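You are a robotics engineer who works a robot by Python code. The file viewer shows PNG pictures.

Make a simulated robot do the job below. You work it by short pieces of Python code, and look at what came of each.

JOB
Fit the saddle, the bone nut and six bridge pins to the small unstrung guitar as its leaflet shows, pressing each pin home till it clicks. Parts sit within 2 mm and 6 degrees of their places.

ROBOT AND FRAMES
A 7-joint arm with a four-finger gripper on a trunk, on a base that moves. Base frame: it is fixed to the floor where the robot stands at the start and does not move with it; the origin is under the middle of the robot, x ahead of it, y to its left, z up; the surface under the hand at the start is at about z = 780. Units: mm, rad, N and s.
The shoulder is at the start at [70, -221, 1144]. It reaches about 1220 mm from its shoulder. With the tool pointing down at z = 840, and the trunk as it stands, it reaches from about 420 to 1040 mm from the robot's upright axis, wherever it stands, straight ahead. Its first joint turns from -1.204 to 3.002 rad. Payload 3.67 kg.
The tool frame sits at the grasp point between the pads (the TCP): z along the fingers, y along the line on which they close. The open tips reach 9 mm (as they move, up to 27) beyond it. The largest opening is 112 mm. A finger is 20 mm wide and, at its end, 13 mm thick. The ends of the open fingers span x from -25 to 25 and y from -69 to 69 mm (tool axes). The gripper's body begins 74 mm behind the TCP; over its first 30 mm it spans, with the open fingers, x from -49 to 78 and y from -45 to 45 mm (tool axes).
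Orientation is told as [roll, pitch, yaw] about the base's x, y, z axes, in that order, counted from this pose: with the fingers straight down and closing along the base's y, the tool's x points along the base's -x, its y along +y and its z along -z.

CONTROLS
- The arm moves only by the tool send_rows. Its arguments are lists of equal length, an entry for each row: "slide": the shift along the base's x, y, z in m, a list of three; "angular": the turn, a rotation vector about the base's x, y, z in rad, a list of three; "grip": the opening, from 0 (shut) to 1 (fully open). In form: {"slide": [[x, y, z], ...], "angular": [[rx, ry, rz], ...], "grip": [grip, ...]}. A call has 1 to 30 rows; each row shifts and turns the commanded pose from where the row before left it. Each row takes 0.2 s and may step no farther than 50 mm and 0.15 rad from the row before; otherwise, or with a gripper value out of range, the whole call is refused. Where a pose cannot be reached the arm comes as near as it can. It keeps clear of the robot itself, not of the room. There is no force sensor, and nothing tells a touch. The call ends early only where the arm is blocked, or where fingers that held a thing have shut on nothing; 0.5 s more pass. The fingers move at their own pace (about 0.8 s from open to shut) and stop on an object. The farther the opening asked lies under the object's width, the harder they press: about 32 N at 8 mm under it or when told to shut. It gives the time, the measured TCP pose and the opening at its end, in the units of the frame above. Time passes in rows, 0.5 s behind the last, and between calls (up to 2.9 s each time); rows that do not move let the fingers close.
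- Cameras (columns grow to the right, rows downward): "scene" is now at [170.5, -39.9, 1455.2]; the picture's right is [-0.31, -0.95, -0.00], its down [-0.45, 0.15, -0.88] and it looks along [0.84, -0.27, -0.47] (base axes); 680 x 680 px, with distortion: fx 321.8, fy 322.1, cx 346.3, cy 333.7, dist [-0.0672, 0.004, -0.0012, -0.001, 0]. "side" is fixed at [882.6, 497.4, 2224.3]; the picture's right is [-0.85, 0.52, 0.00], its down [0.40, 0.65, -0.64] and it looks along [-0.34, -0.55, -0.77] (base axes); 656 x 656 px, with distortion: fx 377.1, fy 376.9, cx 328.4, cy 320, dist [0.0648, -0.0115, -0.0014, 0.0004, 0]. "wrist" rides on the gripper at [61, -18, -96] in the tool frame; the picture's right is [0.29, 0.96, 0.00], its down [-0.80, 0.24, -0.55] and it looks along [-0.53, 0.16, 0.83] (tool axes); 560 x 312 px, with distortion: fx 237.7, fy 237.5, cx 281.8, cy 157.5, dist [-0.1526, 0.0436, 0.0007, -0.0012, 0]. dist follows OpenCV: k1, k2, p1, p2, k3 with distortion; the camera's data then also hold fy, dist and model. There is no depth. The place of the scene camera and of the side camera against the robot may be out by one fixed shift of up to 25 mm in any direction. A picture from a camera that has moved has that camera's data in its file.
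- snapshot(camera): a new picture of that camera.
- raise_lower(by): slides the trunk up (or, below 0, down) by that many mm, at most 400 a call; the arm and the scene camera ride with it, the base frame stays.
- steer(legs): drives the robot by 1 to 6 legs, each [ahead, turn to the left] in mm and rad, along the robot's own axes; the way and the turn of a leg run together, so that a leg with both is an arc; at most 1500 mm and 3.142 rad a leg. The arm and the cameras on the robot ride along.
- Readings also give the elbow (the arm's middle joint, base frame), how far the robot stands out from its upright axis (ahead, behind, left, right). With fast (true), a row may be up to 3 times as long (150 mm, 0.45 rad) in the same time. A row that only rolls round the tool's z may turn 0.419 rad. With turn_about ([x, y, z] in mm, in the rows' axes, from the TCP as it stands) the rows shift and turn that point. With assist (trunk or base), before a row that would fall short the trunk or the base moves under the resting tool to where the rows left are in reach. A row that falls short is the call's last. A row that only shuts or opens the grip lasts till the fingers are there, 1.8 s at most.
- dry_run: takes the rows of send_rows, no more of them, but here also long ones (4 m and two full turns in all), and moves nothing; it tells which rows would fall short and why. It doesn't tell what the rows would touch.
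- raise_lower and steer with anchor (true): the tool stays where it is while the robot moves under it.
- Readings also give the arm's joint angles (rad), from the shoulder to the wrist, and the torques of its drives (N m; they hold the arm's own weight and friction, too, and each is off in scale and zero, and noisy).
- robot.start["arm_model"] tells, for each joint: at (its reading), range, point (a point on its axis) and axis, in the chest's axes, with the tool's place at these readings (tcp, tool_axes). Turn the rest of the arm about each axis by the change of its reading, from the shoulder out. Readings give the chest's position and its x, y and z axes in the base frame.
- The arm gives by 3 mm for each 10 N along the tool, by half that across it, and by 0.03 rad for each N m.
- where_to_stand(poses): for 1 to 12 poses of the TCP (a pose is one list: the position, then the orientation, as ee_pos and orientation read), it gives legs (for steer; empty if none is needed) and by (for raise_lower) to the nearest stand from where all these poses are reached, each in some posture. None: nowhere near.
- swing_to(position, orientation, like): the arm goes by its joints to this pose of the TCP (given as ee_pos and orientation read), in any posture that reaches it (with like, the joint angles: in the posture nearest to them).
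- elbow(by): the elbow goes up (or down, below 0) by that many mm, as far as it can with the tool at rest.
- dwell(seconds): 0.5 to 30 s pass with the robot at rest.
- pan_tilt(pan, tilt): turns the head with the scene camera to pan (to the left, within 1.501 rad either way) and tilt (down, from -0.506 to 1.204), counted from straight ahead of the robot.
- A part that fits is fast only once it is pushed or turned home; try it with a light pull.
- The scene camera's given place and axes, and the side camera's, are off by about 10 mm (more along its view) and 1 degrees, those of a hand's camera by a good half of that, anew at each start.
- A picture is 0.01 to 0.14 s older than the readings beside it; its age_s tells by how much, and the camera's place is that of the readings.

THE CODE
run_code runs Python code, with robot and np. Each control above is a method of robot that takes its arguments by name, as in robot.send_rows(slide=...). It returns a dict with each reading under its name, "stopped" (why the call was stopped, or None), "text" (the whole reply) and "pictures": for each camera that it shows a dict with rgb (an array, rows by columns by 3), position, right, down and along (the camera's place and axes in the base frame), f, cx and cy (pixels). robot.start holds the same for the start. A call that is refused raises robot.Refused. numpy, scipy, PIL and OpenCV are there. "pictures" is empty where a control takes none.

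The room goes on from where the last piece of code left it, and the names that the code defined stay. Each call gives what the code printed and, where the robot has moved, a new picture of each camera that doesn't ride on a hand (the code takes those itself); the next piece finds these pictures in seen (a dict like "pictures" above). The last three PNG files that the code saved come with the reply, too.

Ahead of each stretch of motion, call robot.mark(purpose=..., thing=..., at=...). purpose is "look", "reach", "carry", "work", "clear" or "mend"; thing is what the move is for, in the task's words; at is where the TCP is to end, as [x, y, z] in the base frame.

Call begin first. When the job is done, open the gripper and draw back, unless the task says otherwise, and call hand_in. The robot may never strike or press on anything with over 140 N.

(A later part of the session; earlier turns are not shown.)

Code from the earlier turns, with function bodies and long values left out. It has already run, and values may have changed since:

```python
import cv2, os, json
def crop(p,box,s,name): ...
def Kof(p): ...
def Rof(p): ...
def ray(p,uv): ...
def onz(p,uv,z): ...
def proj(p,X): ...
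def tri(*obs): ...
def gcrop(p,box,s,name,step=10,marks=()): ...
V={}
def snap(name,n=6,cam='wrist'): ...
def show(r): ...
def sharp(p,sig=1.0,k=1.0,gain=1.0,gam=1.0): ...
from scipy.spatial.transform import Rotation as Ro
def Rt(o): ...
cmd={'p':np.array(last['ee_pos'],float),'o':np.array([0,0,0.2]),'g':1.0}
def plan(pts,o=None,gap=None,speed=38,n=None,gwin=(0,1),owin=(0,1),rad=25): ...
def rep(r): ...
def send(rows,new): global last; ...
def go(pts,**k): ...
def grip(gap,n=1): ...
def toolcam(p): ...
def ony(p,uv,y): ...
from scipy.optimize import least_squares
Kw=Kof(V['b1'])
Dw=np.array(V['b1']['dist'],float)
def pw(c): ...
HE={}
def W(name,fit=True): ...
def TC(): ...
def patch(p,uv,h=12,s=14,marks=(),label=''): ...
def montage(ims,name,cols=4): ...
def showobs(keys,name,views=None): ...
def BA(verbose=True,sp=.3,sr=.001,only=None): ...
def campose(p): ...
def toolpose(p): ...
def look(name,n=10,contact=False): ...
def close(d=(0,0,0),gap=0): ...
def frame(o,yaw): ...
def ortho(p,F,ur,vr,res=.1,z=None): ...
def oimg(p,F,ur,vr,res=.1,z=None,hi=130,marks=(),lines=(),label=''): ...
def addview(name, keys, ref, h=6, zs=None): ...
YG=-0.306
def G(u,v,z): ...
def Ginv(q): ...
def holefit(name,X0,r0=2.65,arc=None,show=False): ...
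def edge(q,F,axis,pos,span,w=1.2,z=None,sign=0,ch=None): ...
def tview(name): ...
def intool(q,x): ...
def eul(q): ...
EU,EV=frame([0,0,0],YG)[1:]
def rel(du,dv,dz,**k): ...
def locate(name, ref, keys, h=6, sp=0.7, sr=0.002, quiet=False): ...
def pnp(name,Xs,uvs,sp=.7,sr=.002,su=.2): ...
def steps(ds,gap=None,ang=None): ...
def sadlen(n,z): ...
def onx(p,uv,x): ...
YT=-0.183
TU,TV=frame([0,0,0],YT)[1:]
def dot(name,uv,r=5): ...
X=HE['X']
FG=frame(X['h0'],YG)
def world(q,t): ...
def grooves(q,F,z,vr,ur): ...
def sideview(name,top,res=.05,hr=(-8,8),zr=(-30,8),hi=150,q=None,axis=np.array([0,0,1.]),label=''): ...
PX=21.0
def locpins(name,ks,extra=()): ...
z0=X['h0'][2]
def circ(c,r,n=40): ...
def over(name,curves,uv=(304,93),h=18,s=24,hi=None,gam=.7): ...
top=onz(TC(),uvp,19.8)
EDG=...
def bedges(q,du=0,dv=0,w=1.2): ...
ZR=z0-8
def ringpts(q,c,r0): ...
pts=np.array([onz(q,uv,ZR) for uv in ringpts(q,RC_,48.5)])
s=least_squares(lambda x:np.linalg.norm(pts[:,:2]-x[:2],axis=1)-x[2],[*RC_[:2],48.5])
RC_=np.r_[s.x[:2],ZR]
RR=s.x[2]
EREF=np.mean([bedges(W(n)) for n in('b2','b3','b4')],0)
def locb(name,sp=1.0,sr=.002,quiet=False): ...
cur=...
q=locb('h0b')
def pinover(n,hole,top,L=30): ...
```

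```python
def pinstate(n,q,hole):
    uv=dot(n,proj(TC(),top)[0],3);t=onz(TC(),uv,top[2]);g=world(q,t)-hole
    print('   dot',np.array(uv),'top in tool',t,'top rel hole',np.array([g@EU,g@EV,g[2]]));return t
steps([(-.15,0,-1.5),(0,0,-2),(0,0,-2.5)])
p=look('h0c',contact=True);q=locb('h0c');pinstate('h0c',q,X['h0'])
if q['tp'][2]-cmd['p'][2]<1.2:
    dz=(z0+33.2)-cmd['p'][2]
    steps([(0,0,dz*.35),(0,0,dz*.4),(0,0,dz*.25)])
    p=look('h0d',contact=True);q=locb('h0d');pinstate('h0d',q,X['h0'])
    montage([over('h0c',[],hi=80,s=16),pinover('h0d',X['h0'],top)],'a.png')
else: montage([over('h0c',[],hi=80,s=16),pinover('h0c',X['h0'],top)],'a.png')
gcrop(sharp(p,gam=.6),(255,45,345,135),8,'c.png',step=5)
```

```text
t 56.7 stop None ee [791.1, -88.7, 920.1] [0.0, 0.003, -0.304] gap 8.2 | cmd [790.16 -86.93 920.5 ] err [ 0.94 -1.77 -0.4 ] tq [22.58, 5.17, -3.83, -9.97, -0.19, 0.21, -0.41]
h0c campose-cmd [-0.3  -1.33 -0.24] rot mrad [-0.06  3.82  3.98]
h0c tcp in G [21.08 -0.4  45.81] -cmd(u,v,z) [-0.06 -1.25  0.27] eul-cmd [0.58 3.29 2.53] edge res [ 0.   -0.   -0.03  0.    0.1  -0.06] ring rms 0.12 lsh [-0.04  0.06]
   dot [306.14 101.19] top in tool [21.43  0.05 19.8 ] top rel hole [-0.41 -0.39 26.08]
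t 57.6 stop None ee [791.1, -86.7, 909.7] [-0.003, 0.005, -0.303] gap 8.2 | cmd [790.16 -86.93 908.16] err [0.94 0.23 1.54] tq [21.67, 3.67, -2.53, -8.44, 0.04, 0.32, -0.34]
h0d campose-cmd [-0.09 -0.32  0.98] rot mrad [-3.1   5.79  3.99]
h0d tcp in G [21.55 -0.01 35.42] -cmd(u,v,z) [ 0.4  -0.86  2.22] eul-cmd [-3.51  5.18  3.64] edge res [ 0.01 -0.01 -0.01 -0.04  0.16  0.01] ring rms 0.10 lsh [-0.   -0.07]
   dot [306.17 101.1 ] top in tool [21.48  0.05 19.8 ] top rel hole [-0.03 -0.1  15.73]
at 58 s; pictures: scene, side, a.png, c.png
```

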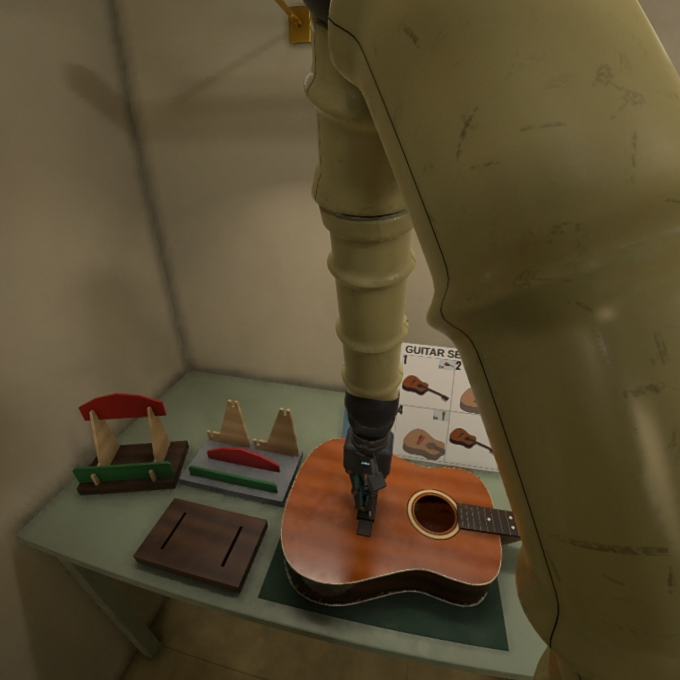

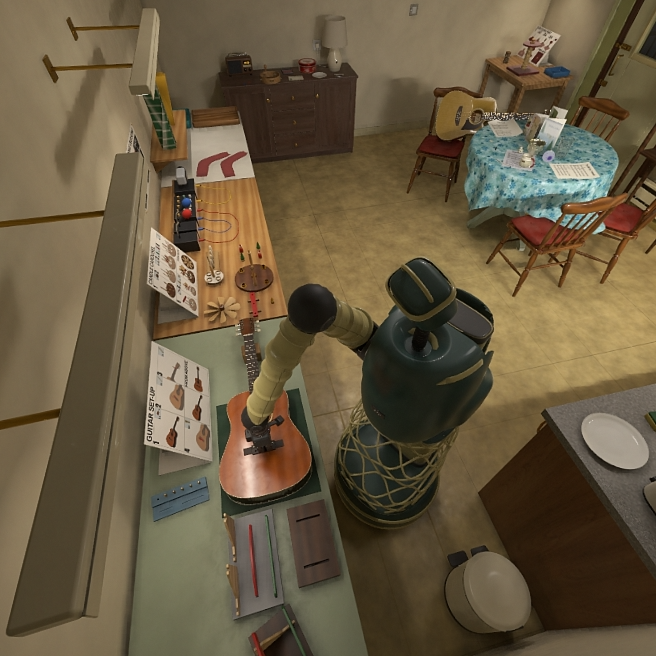

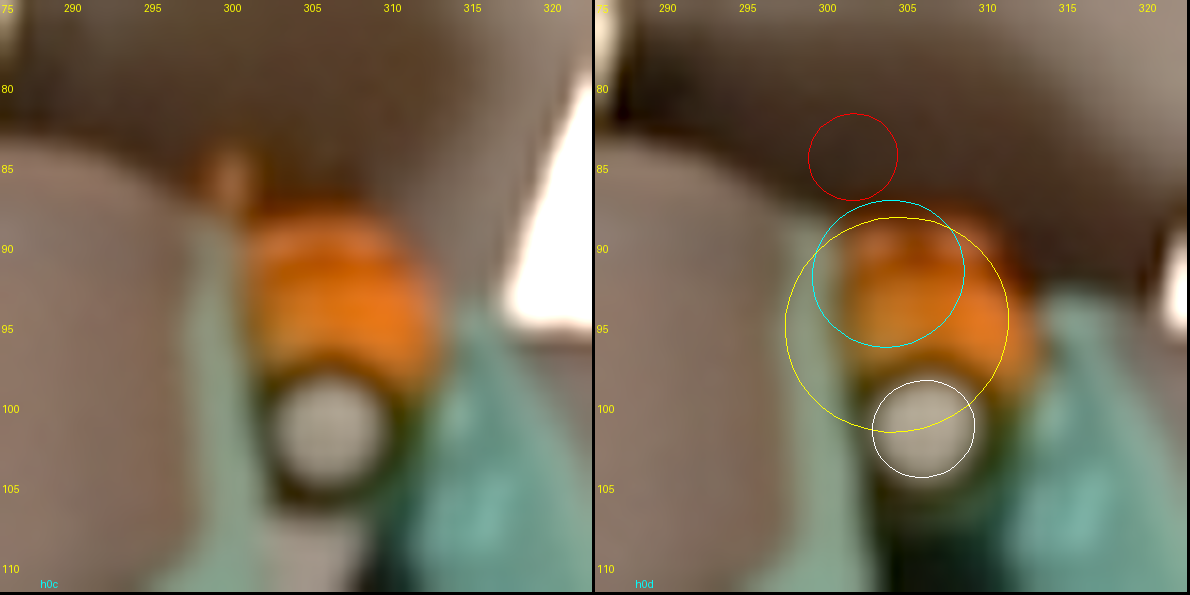

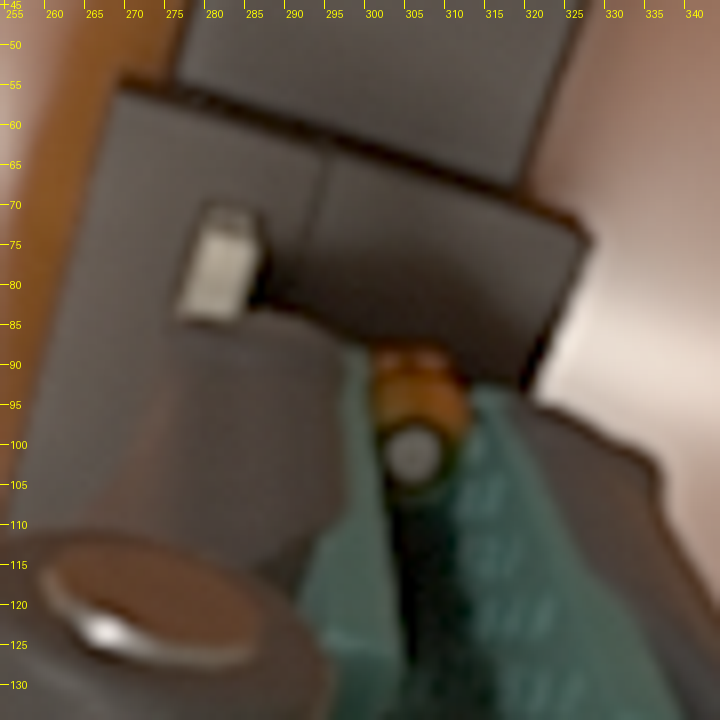

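```python
print('crown',[edge(W('b13'),FG,'v',-12.5,(u,u+4),z=z0+6.2,sign=-1) for u in range(-6,62,8)])
print('crown tray',[edge(W('t2'),frame(X['sadnear'],YT),'v',1.6,(u,u+4),sign=-1) for u in range(2,70,8)])
robot.mark(purpose='work',thing='bridge pin',at=(cmd['p']+[0,0,4]).tolist())
steps([(0,0,2.6),(0,0,.6),(0,0,.8)],gap=[0,14,14])
p=look('h0e',contact=True);q=locb('h0e')
def pintop(n,hole,guess=12):
    q=W(n);uv=dot(n,proj(q,hole+[0,0,guess])[0],4);o,d=ray(q,uv);s=((hole-o)[:2]@d[:2])/(d[:2]@d[:2]);P_=o+s*d
    print('   pin top over bridge %.2f (if on the hole axis; miss %.2f)'%(P_[2]-hole[2],np.linalg.norm((P_-hole)[:2])),np.array(uv));return P_[2]-hole[2]
pintop('h0d',X['h0'],15);pintop('h0e',X['h0'],13)
montage([over(n,[(proj(W(n),circ(X['h0'],3.75)),'cyan')],hi=90,s=16) for n in('h0d','h0e')],'a.png')
gcrop(sharp(p,gam=.6),(245,45,355,195),7,'c.png',step=5)
```

```text
crown [-12.35, -12.11, -12.0, -12.03, -11.91, -11.91, -12.09, -12.23, -12.26]
crown tray [1.64, 1.68, 1.82, 1.81, 1.9, 1.84, 1.78, 1.79, 1.67]
t 58.8 stop None ee [789.7, -88.1, 912.0] [0.0, -0.002, -0.307] gap 13.8 | cmd [790.16 -86.93 912.16] err [-0.46 -1.17 -0.16] tq [23.38, 3.79, -4.1, -9.58, -0.24, 0.12, -0.35]
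h0e campose-cmd [-0.52 -1.32 -1.74] rot mrad [-3.16 -0.22 -0.59]
h0e tcp in G [20.74 -0.15 37.23] -cmd(u,v,z) [-0.4  -1.    0.03] eul-cmd [-1.16 -2.16 -0.92] edge res [-0.01  0.02  0.05 -0.07  0.09 -0.07] ring rms 0.13 lsh [-0.14  0.02]
   pin top over bridge 15.50 (if on the hole axis; miss 0.07) [306.17 101.1 ]
   pin top over bridge 15.71 (if on the hole axis; miss 0.03) [305.55 101.26]
at 59 s; pictures: scene, side, a.png, c.png
```

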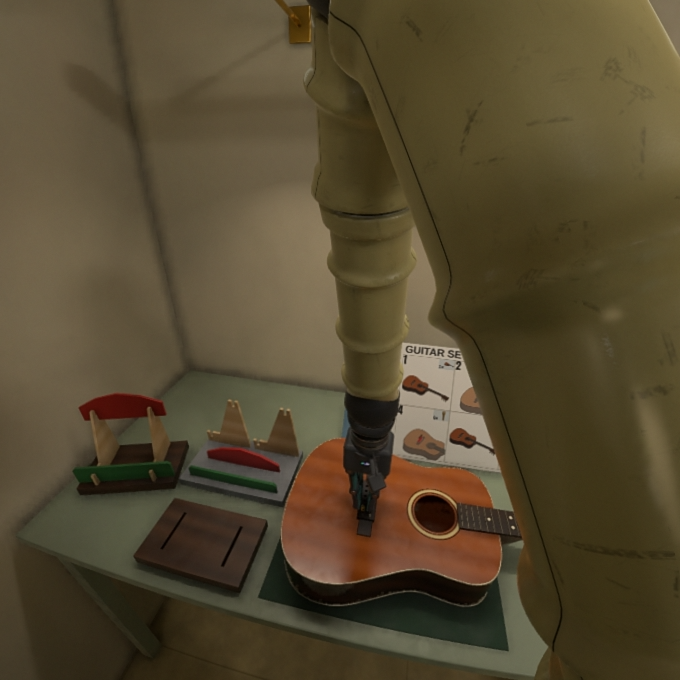

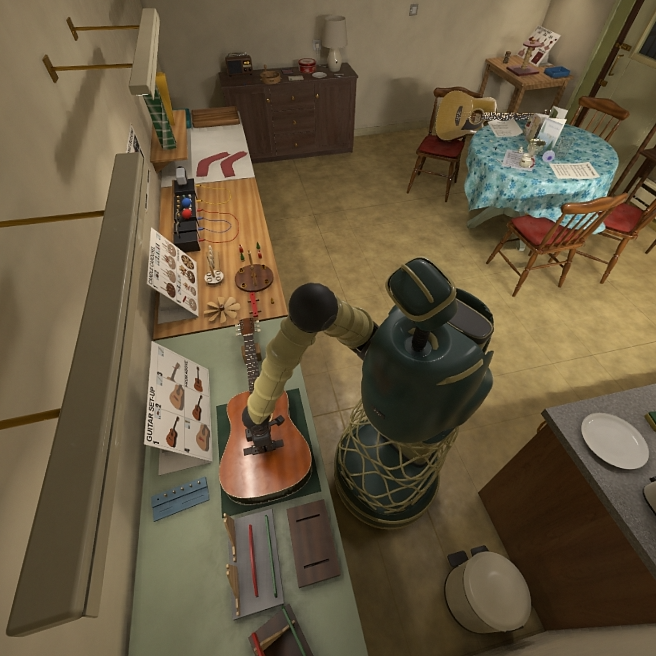

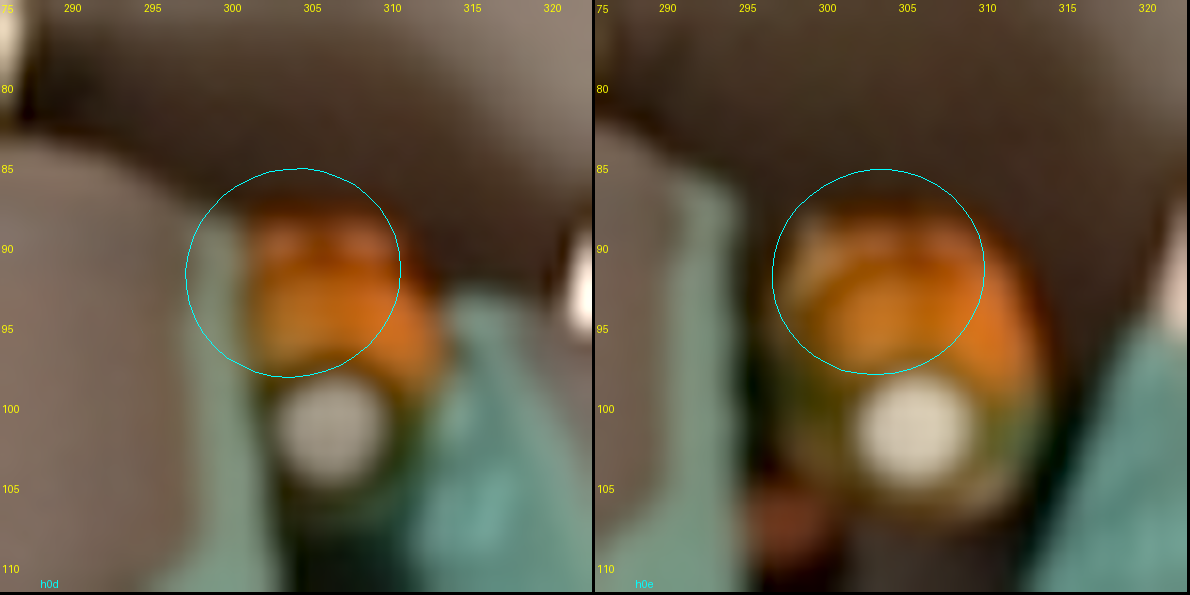

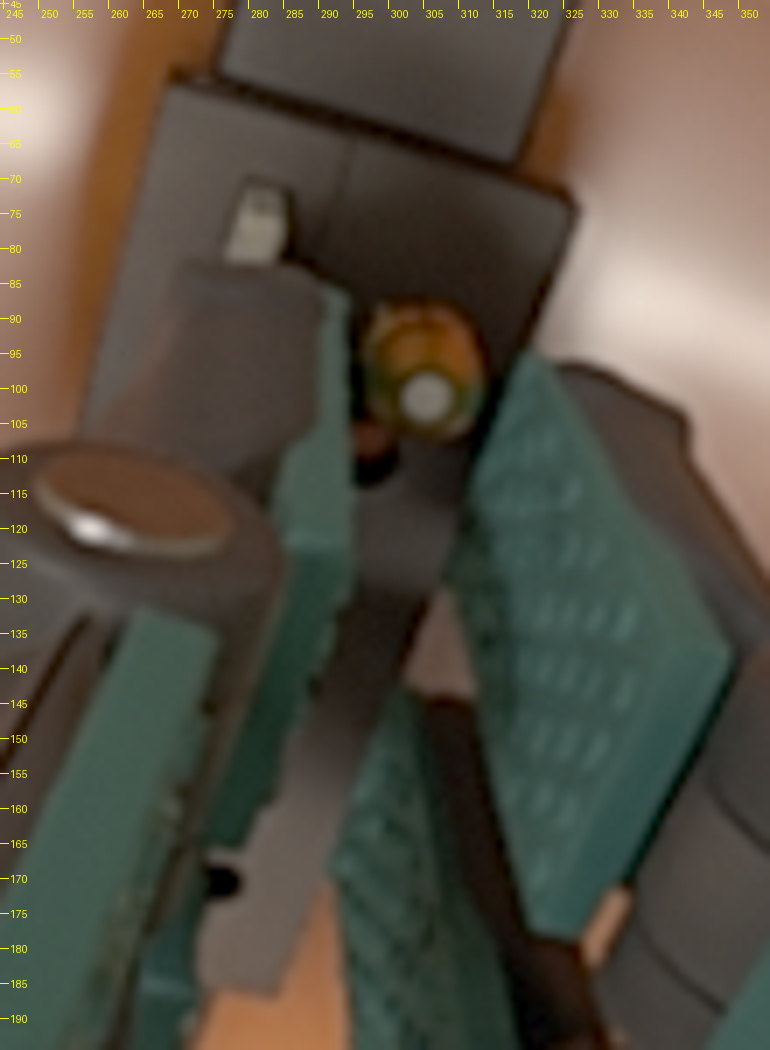

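```python
robot.mark(purpose='work',thing='bridge pin',at=G(18.5,0,z0+36).tolist())
steps([(0,0,4),(-1.2,0,3.8),(-1.3,0,0),(0,0,0),(0,0,-3),(0,0,-3.5)],gap=[14,14,14,0,0,0])
p=look('h0f',contact=True);q=locb('h0f')
for i in range(3):
    steps([(0,0,-3.8)])
    p=look('h0g%d'%i,contact=True);q=locb('h0g%d'%i)
montage([over(n,[(proj(W(n),circ(X['h0'],3.75)),'cyan')],hi=90,s=10) for n in('h0f','h0g0','h0g1','h0g2')],'a.png')
gcrop(sharp(p,gam=.6),(245,45,355,195),6,'c.png',step=5)
```

```text
t 60.8 stop None ee [787.6, -87.0, 913.6] [0.0, 0.0, -0.307] gap 0.1 | cmd [787.77 -86.18 913.46] err [-0.17 -0.82  0.14] tq [21.09, 4.4, -3.4, -7.72, -0.28, 0.16, -0.33]
h0f campose-cmd [-0.86 -0.27  2.58] rot mrad [-1.83  0.99 -2.52]
h0f tcp in G [18.75 -0.17 40.76] -cmd(u,v,z) [ 0.11 -1.02  2.26] eul-cmd [-2.47 -0.91 -1.51] edge res [ 0.01 -0.02 -0.13  0.04  0.1   0.  ] ring rms 0.13 lsh [-0.03  0.06]
t 61.5 stop None ee [788.4, -87.8, 909.9] [0.0, 0.0, -0.307] gap 0.1 | cmd [787.77 -86.18 909.66] err [ 0.63 -1.62  0.24] tq [21.22, 4.34, -3.42, -7.46, -0.15, 0.12, -0.36]
h0g0 campose-cmd [-0.12 -0.59  1.74] rot mrad [-2.25  1.63 -0.72]
h0g0 tcp in G [18.24  0.14 36.7 ] -cmd(u,v,z) [-0.4  -0.71  2.  ] eul-cmd [-2.22 -0.3  -1.11] edge res [-0.01  0.01 -0.15  0.26  0.06 -0.1 ] ring rms 0.08 lsh [-0.06  0.07]
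t 61.9 stop None ee [787.3, -87.7, 908.4] [-0.001, 0.002, -0.307] gap 0.1 | cmd [787.77 -86.18 905.86] err [-0.47 -1.52  2.54] tq [19.25, 4.62, -3.32, -6.06, -0.23, 0.36, -0.32]
h0g1 campose-cmd [-0.38 -0.73  3.29] rot mrad [ 0.3   2.28 -0.5 ]
h0g1 tcp in G [18.35 -0.12 34.99] -cmd(u,v,z) [-0.29 -0.97  4.09] eul-cmd [-1.9   0.41 -1.17] edge res [-0.01  0.02 -0.17  0.2   0.09 -0.11] ring rms 0.08 lsh [-0.15  0.08]
t 62.3 stop None ee [787.5, -87.7, 908.1] [-0.001, 0.003, -0.307] gap 0.1 | cmd [787.77 -86.18 902.06] err [-0.27 -1.52  6.04] tq [16.21, 4.37, -2.16, -3.53, -0.22, 0.33, -0.34]
h0g2 campose-cmd [ 0.46 -1.69  7.59] rot mrad [-1.54  3.97 -0.17]
h0g2 tcp in G [18.59 -0.08 34.61] -cmd(u,v,z) [-0.05 -0.93  7.51] eul-cmd [-2.43  3.39 -1.48] edge res [-0.02  0.01 -0.2   0.1   0.09 -0.09] ring rms 0.06 lsh [-0.   -0.01]
at 62 s; pictures: scene, side, a.png, c.png
```

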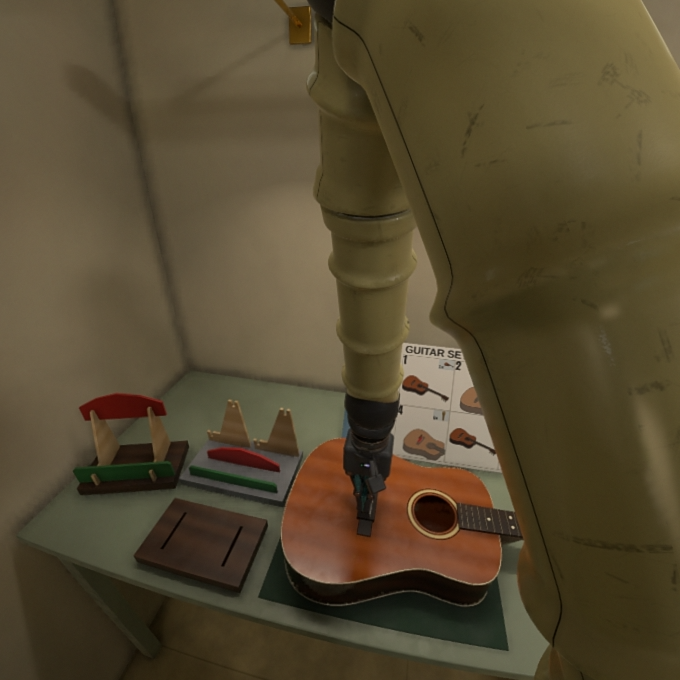

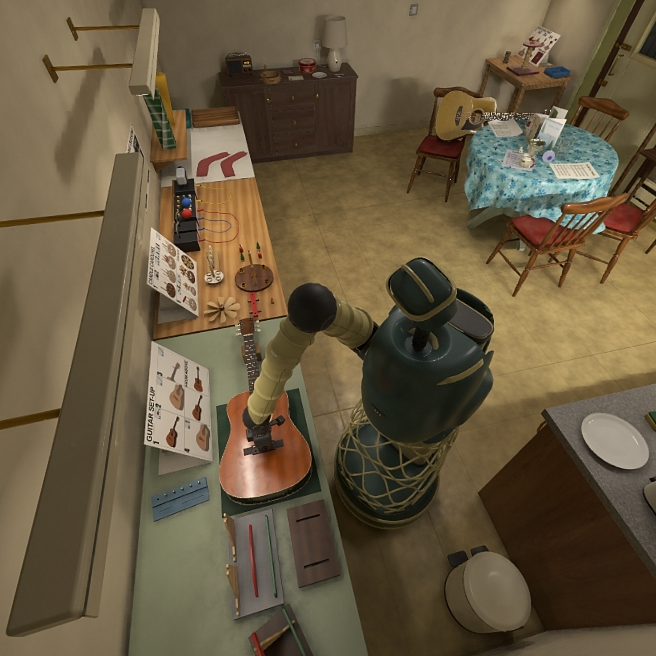

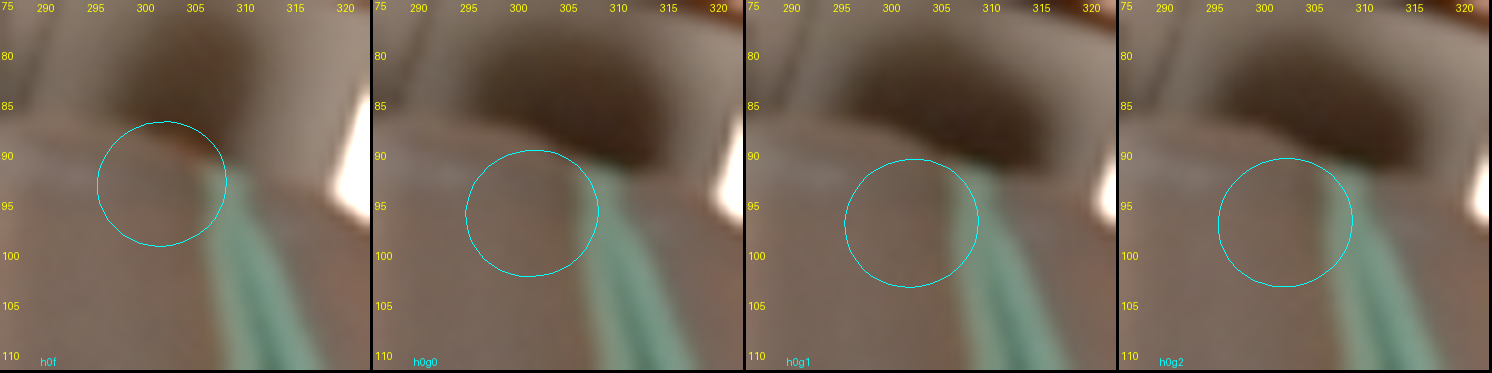

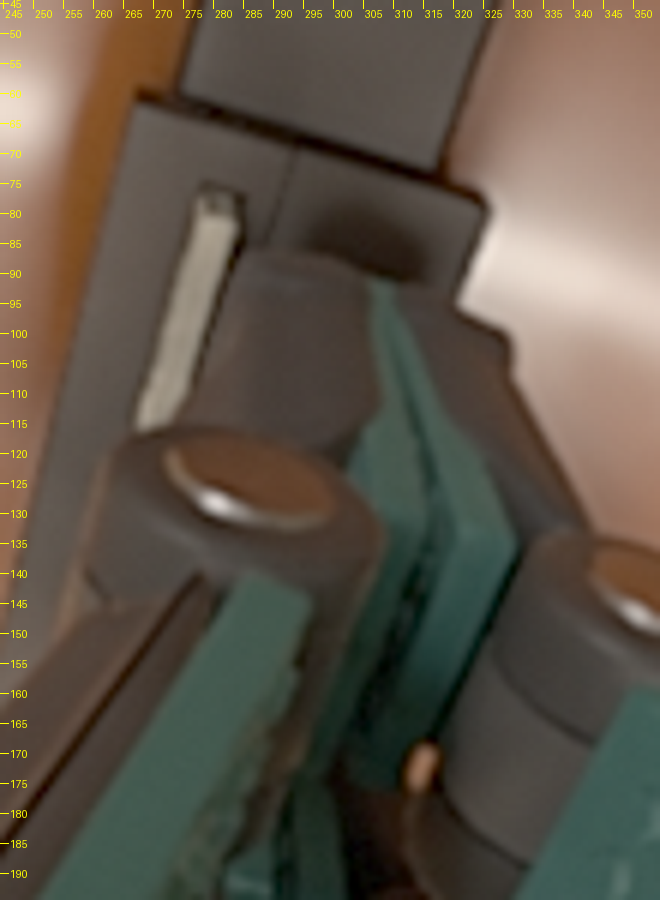

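```python
robot.mark(purpose='work',thing='bridge pin',at=G(18.5,4,z0+34).tolist())
steps([(0,0,5),(0,0,4.5),(0,3.8,0),(0,0,-4.5),(0,0,-5)])
p=look('h0h',contact=True);q=locb('h0h')
gcrop(sharp(p,gam=.6),(245,45,355,195),6,'c.png',step=5)
```

```text
t 63.8 stop None ee [790.0, -82.7, 910.2] [-0.005, 0.006, -0.308] gap 0.1 | cmd [788.92 -82.55 902.06] err [ 1.08 -0.15  8.14] tq [16.56, 5.32, -2.58, -4.19, -0.18, 0.52, -0.35]
h0h campose-cmd [0.98 0.08 7.54] rot mrad [-2.63  6.4  -1.76]
h0h tcp in G [18.68  3.84 34.98] -cmd(u,v,z) [ 0.03 -0.81  7.88] eul-cmd [-3.38  4.23 -2.12] edge res [-0.01  0.01 -0.02 -0.17  0.55  0.4 ] ring rms 0.06 lsh [-0.18  0.12]
at 64 s; pictures: scene, side, c.png
```

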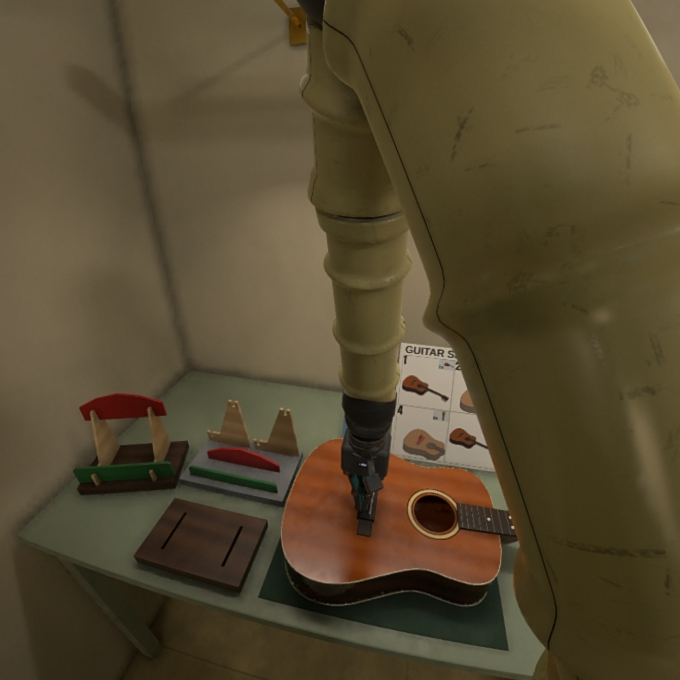

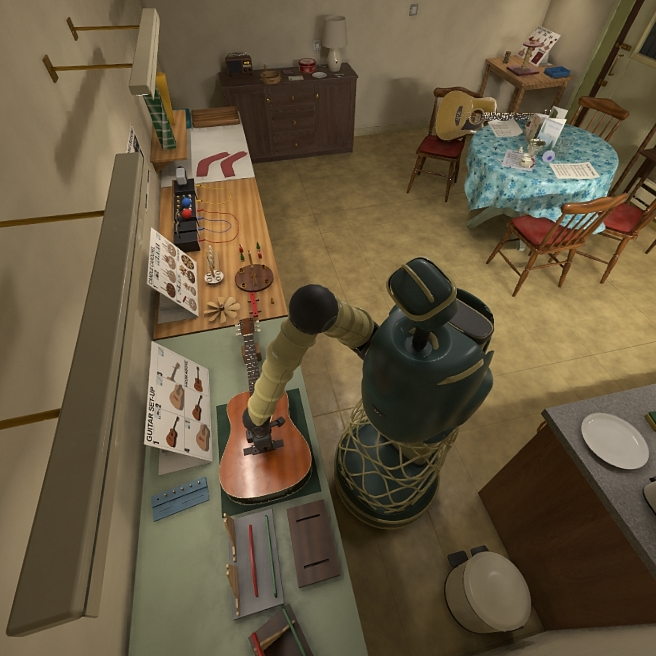

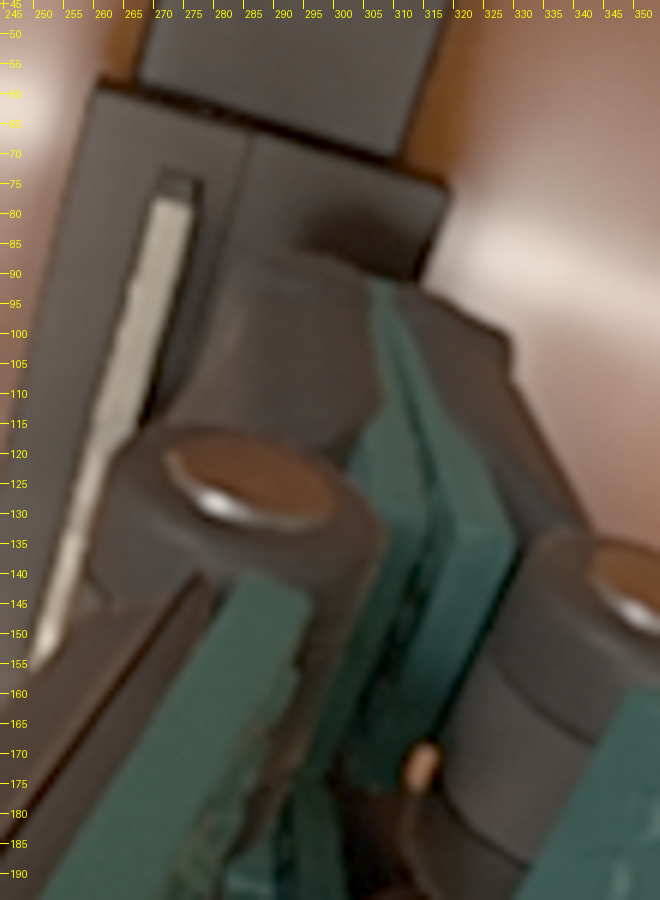

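```python
robot.mark(purpose='clear',thing='bridge pin',at=(cmd['p']+[0,0,24]).tolist())
steps([(0,0,5),(0,0,6),(0,-1,7),(0,-1,6)],gap=[0,0,20,20])
p=look('h0i');q=locb('h0i');h=pintop('h0i',X['h0'],9)
def pinmodel(n,hole,h,uv=None):
    q=W(n);uv=np.round(proj(q,hole+[0,0,5])[0]).astype(int)
    return over(n,[(proj(q,circ(hole,3.75)),'cyan'),(proj(q,circ(hole+[0,0,h],1.6)),'red')],uv=uv,h=13,hi=110,s=18)
uv=np.round(proj(q,X['h0']+[0,0,5])[0]).astype(int)
montage([over('h0i',[],uv=uv,h=13,hi=110,s=18),pinmodel('h0i',X['h0'],h)],'a.png')
ims=[]
for n,k in(('t4','p2'),('n3','p5'),('t4','p1')):
    q_=W(n);uv=np.round(proj(q_,X[k]-[0,0,8])[0]).astype(int)
    ims.append(over(n,[(proj(q_,circ(X[k]-[0,0,dz],3.75)),c) for dz,c in((8.5,'cyan'),)],uv=uv,h=16,hi=130,s=15))
montage(ims,'b.png')
gcrop(sharp(p,gam=.6),(235,45,355,195),6,'c.png',step=5)
```

```text
t 64.9 stop None ee [788.2, -84.5, 925.1] [-0.002, -0.004, -0.306] gap 20.0 | cmd [788.31 -84.46 926.06] err [-0.11 -0.04 -0.96] tq [21.84, 5.97, -3.87, -10.24, -0.25, 0.09, -0.37]
h0i campose-cmd [ 0.18 -1.12 -0.17] rot mrad [-3.97 -2.97  0.16]
h0i tcp in G [18.3   1.62 51.12] -cmd(u,v,z) [-0.34 -1.03  0.02] eul-cmd [-1.16 -3.59 -0.43] edge res [-0.04  0.05 -0.07 -0.01  0.11  0.05] ring rms 0.08 lsh [-0.33 -0.01]
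   pin top over bridge 8.72 (if on the hole axis; miss 0.21) [298.04  91.84]
at 65 s; pictures: scene, side, a.png, b.png, c.png
```

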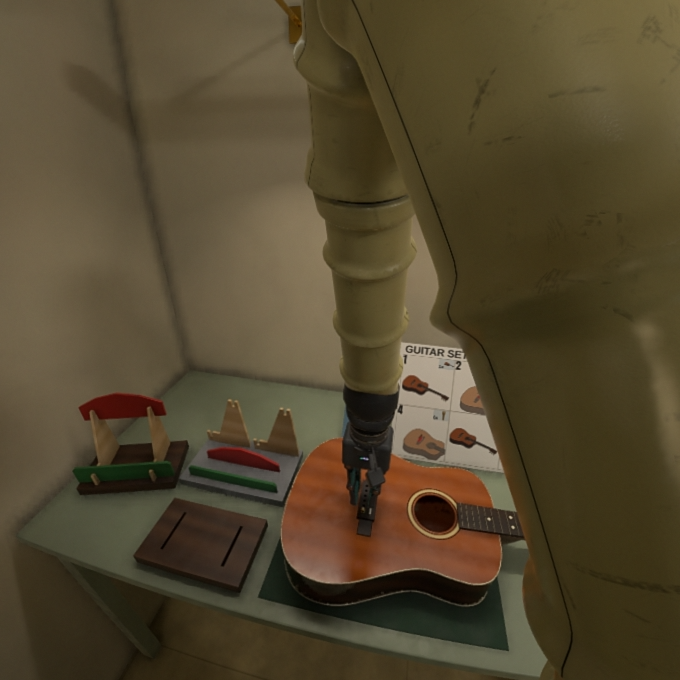

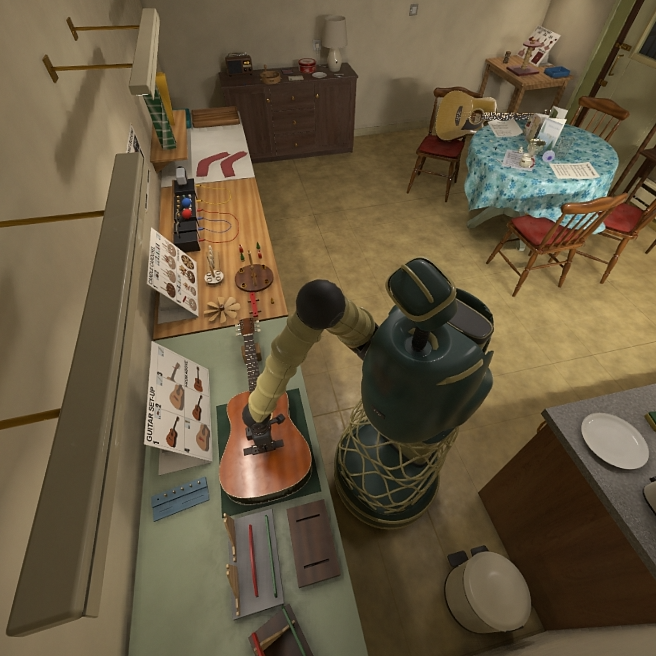

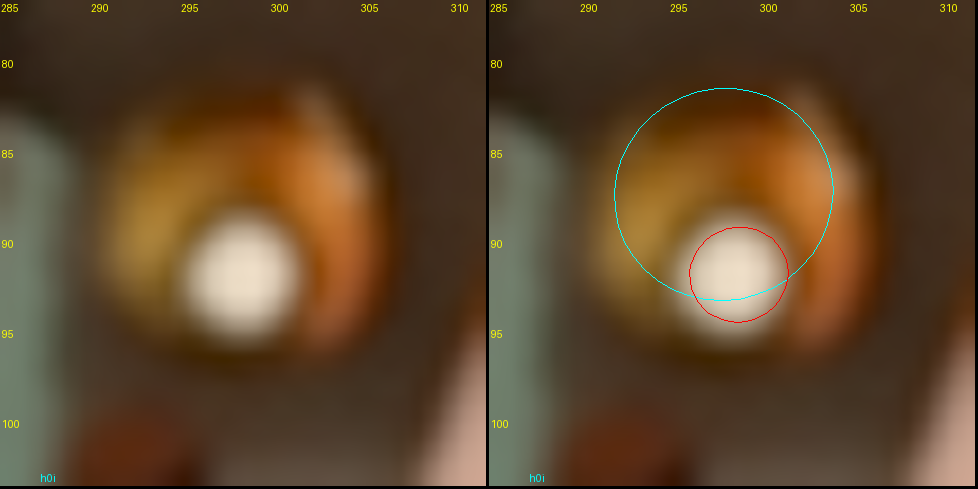

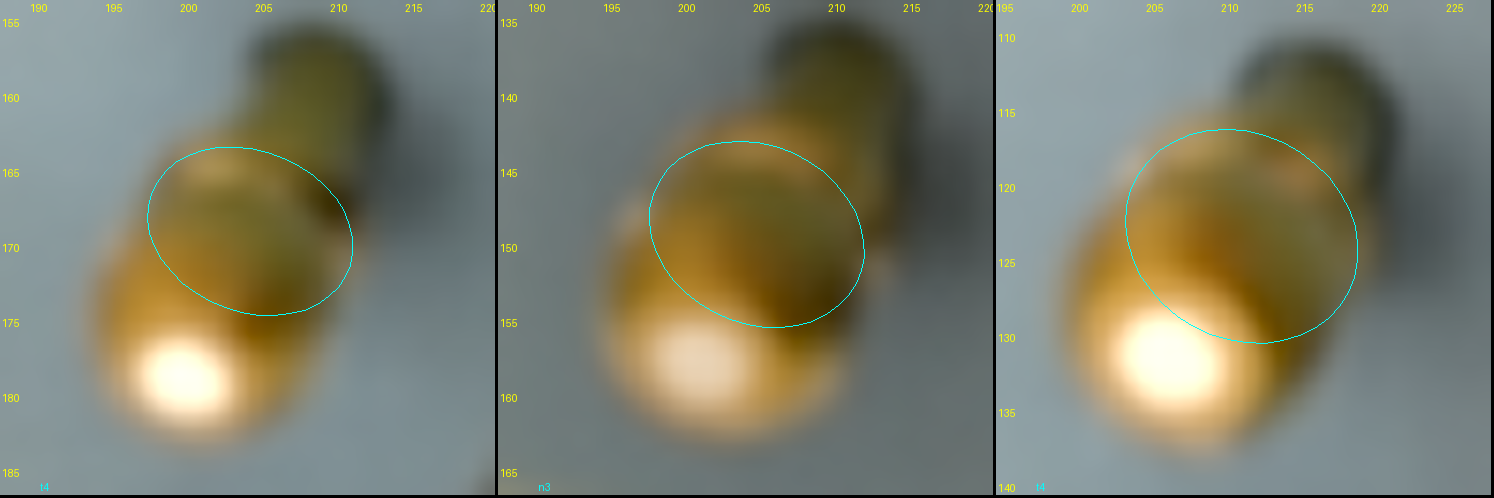

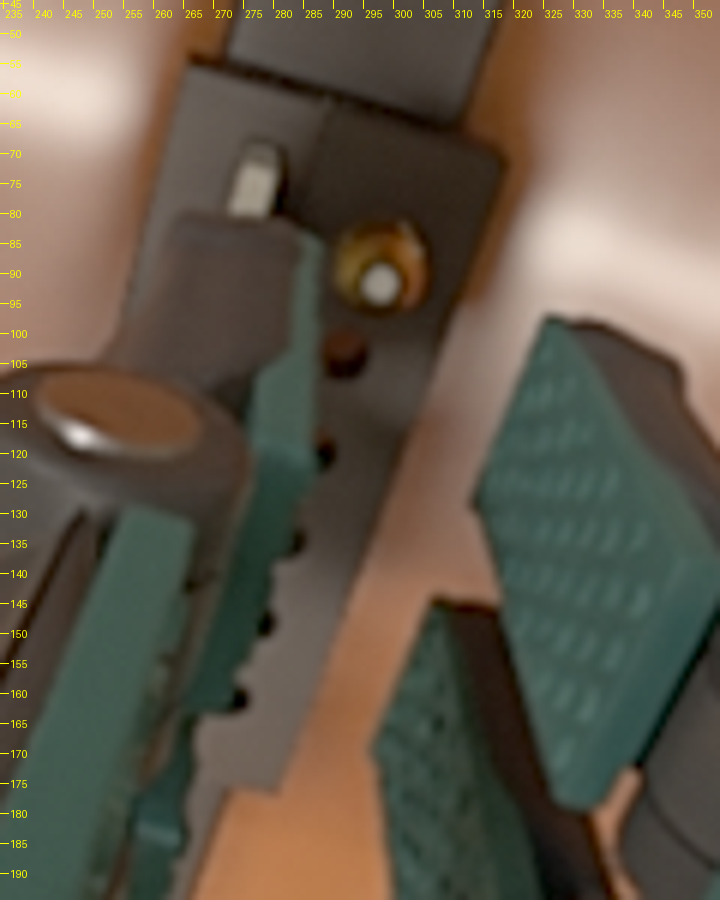

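```python
HOLE=[G(11.5*i,0,z0) for i in range(6)]
print([Ginv(X[k]) for k in('h1','h2')])
for n in('h0e','h0i'):
    c,r,uv=holefit(n,HOLE[5],arc=(np.radians(10),np.radians(170)));print(n,Ginv(c),r)
OFFT={4:(1.5,0,-.3),3:(1.5,-.1,-.2),2:(1.3,-.2,-.2),1:(1.1,-.2,-.1),0:(1,-.2,0)}
def reachpin(k):
    tgt=X['p%d'%k]+PX*TU+[0,0,20.0]
    robot.mark(purpose='reach',thing='bridge pin',at=tgt.tolist())
    c=tgt-OFFT[k];up=cmd['p'].copy();up[2]=938
    go([up,c*[1,1,0]+[-6,1,925 if k<2 else 905],c],o=[0,0,YT],gap=20,owin=(.1,.75),gwin=(.08,.2),speed=38,rad=55)
    n='q%da'%k;p=look(n,contact=True)
    q=locpins(n,['p%d'%j for j in (k,k-1) if j>=0])
    t=intool(q,X['p%d'%k]);print('pin top in tool',t)
    gcrop(sharp(p,gam=.7),(240,0,400,170),4,'a.png',step=10,marks=proj(q,[X['p%d'%k]]))
    return (PX-t[0])*TU+(t[1]+.1)*TV+[0,0,20-t[2]]
d=reachpin(4);print(d)
```

```text
[array([11.52, -0.01,  0.01]), array([23.02, -0.01,  0.  ])]
h0e [57.69  0.16  0.  ] 2.3656003017960154
h0i [57.44 -0.21  0.  ] 2.6281678055490314
t 68.6 stop None ee [1171.7, -158.1, 833.7] [0.0, 0.0, -0.189] gap 20.0 | cmd [1169.95 -155.91  833.17] err [ 1.75 -2.19  0.53] tq [39.23, -5.1, -5.31, -17.99, -0.1, 0.21, -0.33]
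q4a campose-cmd [ 1.56 -1.9  -0.16] rot mrad [-2.27  1.23 -3.84]
q4a tcp [1171.31 -158.36  832.93] -cmd [ 1.35 -2.45 -0.24] eul-cmd [-1.27  0.36 -4.75] res px [0.04 0.05]
pin top in tool [21.31  2.36 20.06]
[ 0.15  2.48 -0.06]
at 69 s; pictures: scene, side, a.png
```

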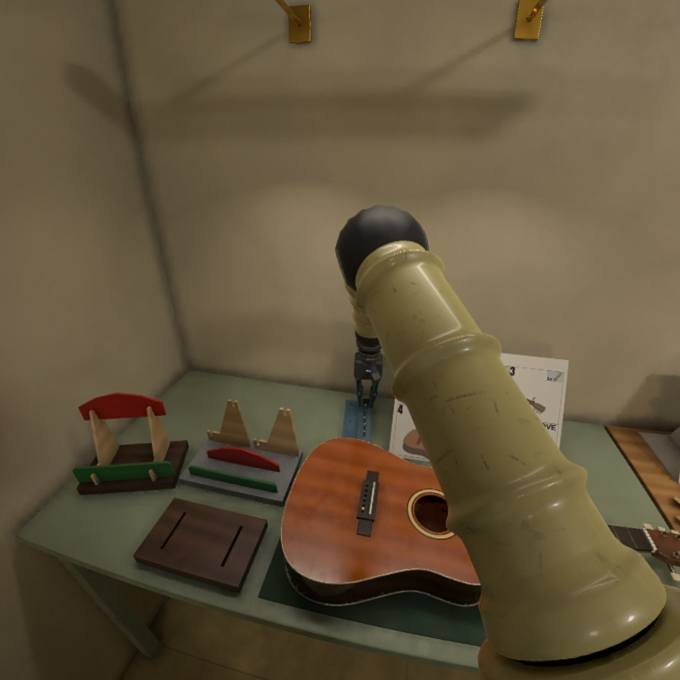

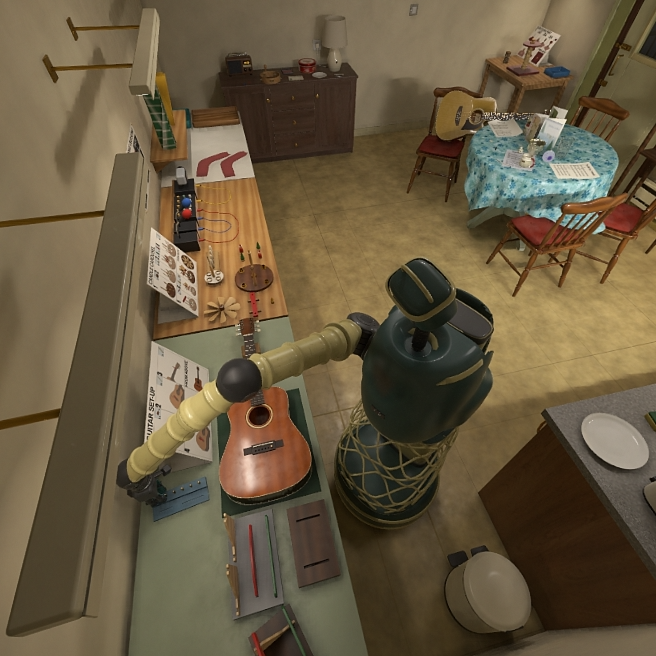

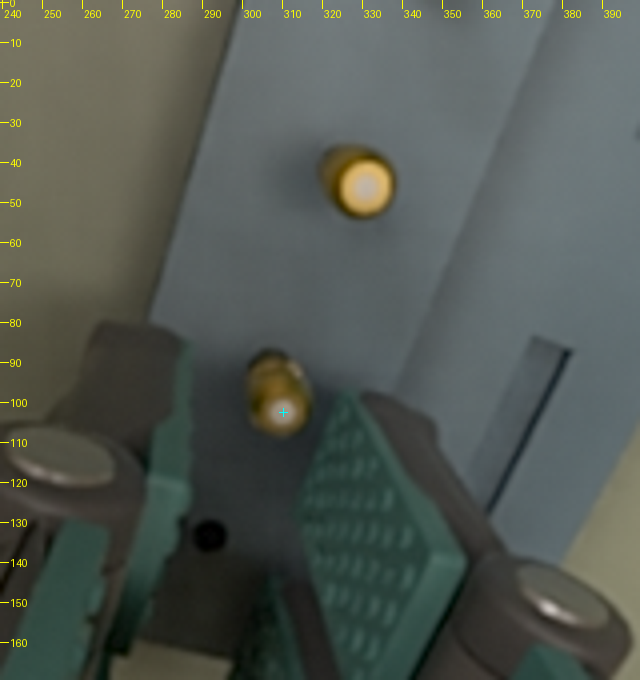

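```python
def pinoff(k,n):
    q=locpins(n,['p%d'%j for j in (k,k-1) if j>=0]);t=intool(q,X['p%d'%k]);print('pin top in tool',t)
    return (PX-t[0])*TU+(t[1]+.1)*TV+[0,0,20-t[2]]
def grab(k,d):
    global top
    if np.linalg.norm(d)>1.3:
        send(dict(slide=[(d*.62/1000).tolist()],angular=[[0,0,0]],grip=[cmd['g']]),dict(p=cmd['p']+d*.62))
        n='q%da2'%k;look(n,contact=True);d=pinoff(k,n)
    close(d*.5 if abs(d@TV)>.55 or np.linalg.norm(d)>1.1 else (0,0,0))
    n='q%db'%k;p=look(n,contact=True);uv=dot(n,(305.5,102),5);top=onz(TC(),uv,19.8);print('held top',top)
    return p
p=grab(4,d)
montage([over(n,[],s=12) for n in('q5b','q4b')],'a.png')
```

```text
t 69.0 stop None ee [1171.2, -155.8, 834.3] [0.0, 0.0, -0.189] gap 20.0 | cmd [1170.05 -154.37  833.13] err [ 1.15 -1.43  1.17] tq [39.04, -5.15, -5.43, -18.38, -0.27, 0.06, -0.34]
q4a2 campose-cmd [ 2.5  -1.02 -0.24] rot mrad [-1.77 -0.12 -4.39]
q4a2 tcp [1171.89 -156.86  832.96] -cmd [ 1.85 -2.49 -0.17] eul-cmd [-0.92 -0.34 -4.79] res px [0.1  0.13]
pin top in tool [21.62  0.77 20.08]
t 69.7 stop None ee [1170.7, -155.5, 833.8] [0.001, -0.001, -0.182] gap 8.2 | cmd [1169.82 -153.89  833.09] err [ 0.88 -1.61  0.71] tq [39.17, -3.76, -5.33, -17.23, -0.14, 0.09, -0.34]
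q4b campose-cmd [ 1.28 -2.26 -0.3 ] rot mrad [-1.8  -0.03  1.14]
held top [22.23  0.24 19.8 ]
at 70 s; pictures: scene, side, a.png
```

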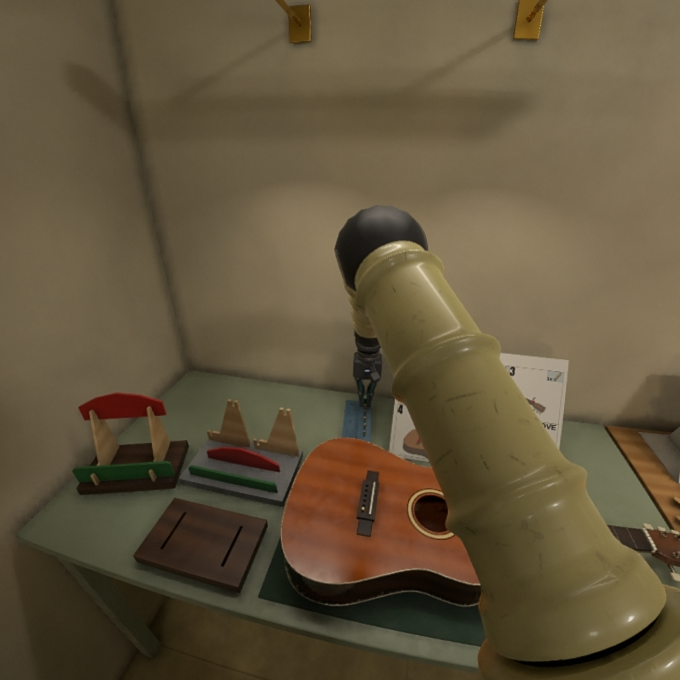

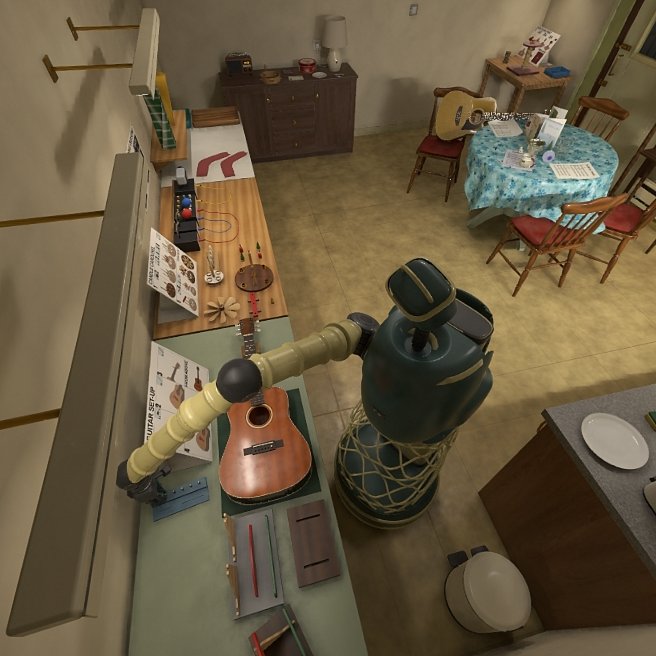

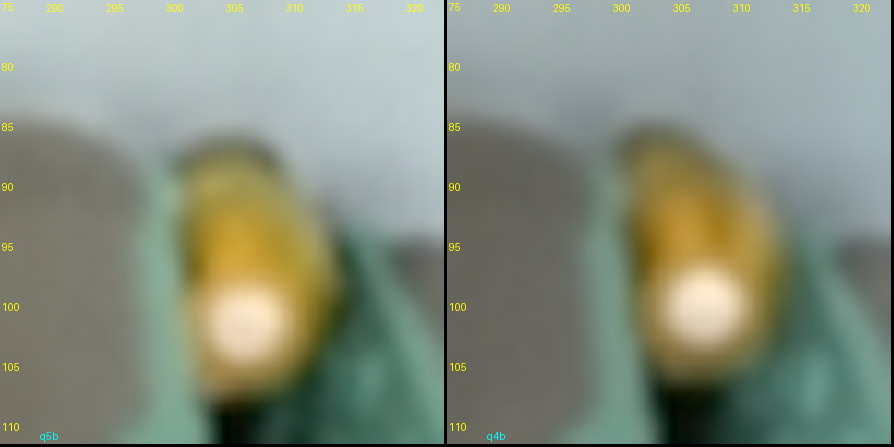

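```python
def carry(i):
    robot.mark(purpose='carry',thing='bridge pin',at=G(11.5*i+top[0],0,z0+36).tolist())
    c=cmd['p'];e=G(11.5*i+top[0]-.2+3.5,.9,z0+58)
    go([c+[0,0,65],c*[1,1,0]+[-70 if c[0]>1120 else -45,12,950],e+35*EU+[0,0,19],e],o=[0,0,YG],owin=(.22,.85),speed=38,rad=45)
    n='h%da'%i;p=look(n);q=locb(n);pinstate(n,q,HOLE[i])
    for j in range(i):pintop(n,HOLE[j],9)
    montage([over('h0a',[],hi=80,s=14),over(n,[],hi=80,s=14),over(n,[(proj(q,circ(HOLE[i],2.65)),'cyan'),(proj(TC(),circ(top+[0,0,30],1.7)),'red'),(proj(TC(),circ(top+[0,0,8.8],3.9)),'yellow')],hi=80,s=14)],'a.png')
    gcrop(sharp(p,gam=.6),(245,0,365,130),5,'c.png',step=10)
    return q
q=carry(1)
```

```text
t 73.3 stop None ee [806.3, -91.7, 932.8] [0.0, -0.001, -0.308] gap 8.2 | cmd [805.32 -91.67 932.96] err [ 0.98 -0.03 -0.16] tq [23.29, 5.94, -4.27, -10.9, -0.27, -0.01, -0.38]
h1a campose-cmd [0.77 1.72 0.73] rot mrad [0.48 0.17 0.1 ]
h1a tcp in G [37.48  1.52 58.8 ] -cmd(u,v,z) [0.45 0.62 0.8 ] eul-cmd [ 0.82  0.08 -0.14] edge res [-0.03  0.04 -0.05 -0.03  0.33  0.07] ring rms 0.15 lsh [-0.16 -0.14]
   dot [306.93  99.84] top in tool [22.21  0.2  19.8 ] top rel hole [ 3.77  1.73 39.  ]
   pin top over bridge 8.10 (if on the hole axis; miss 0.08) [307.63  57.48]
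at 73 s; pictures: scene, side, a.png, c.png
```

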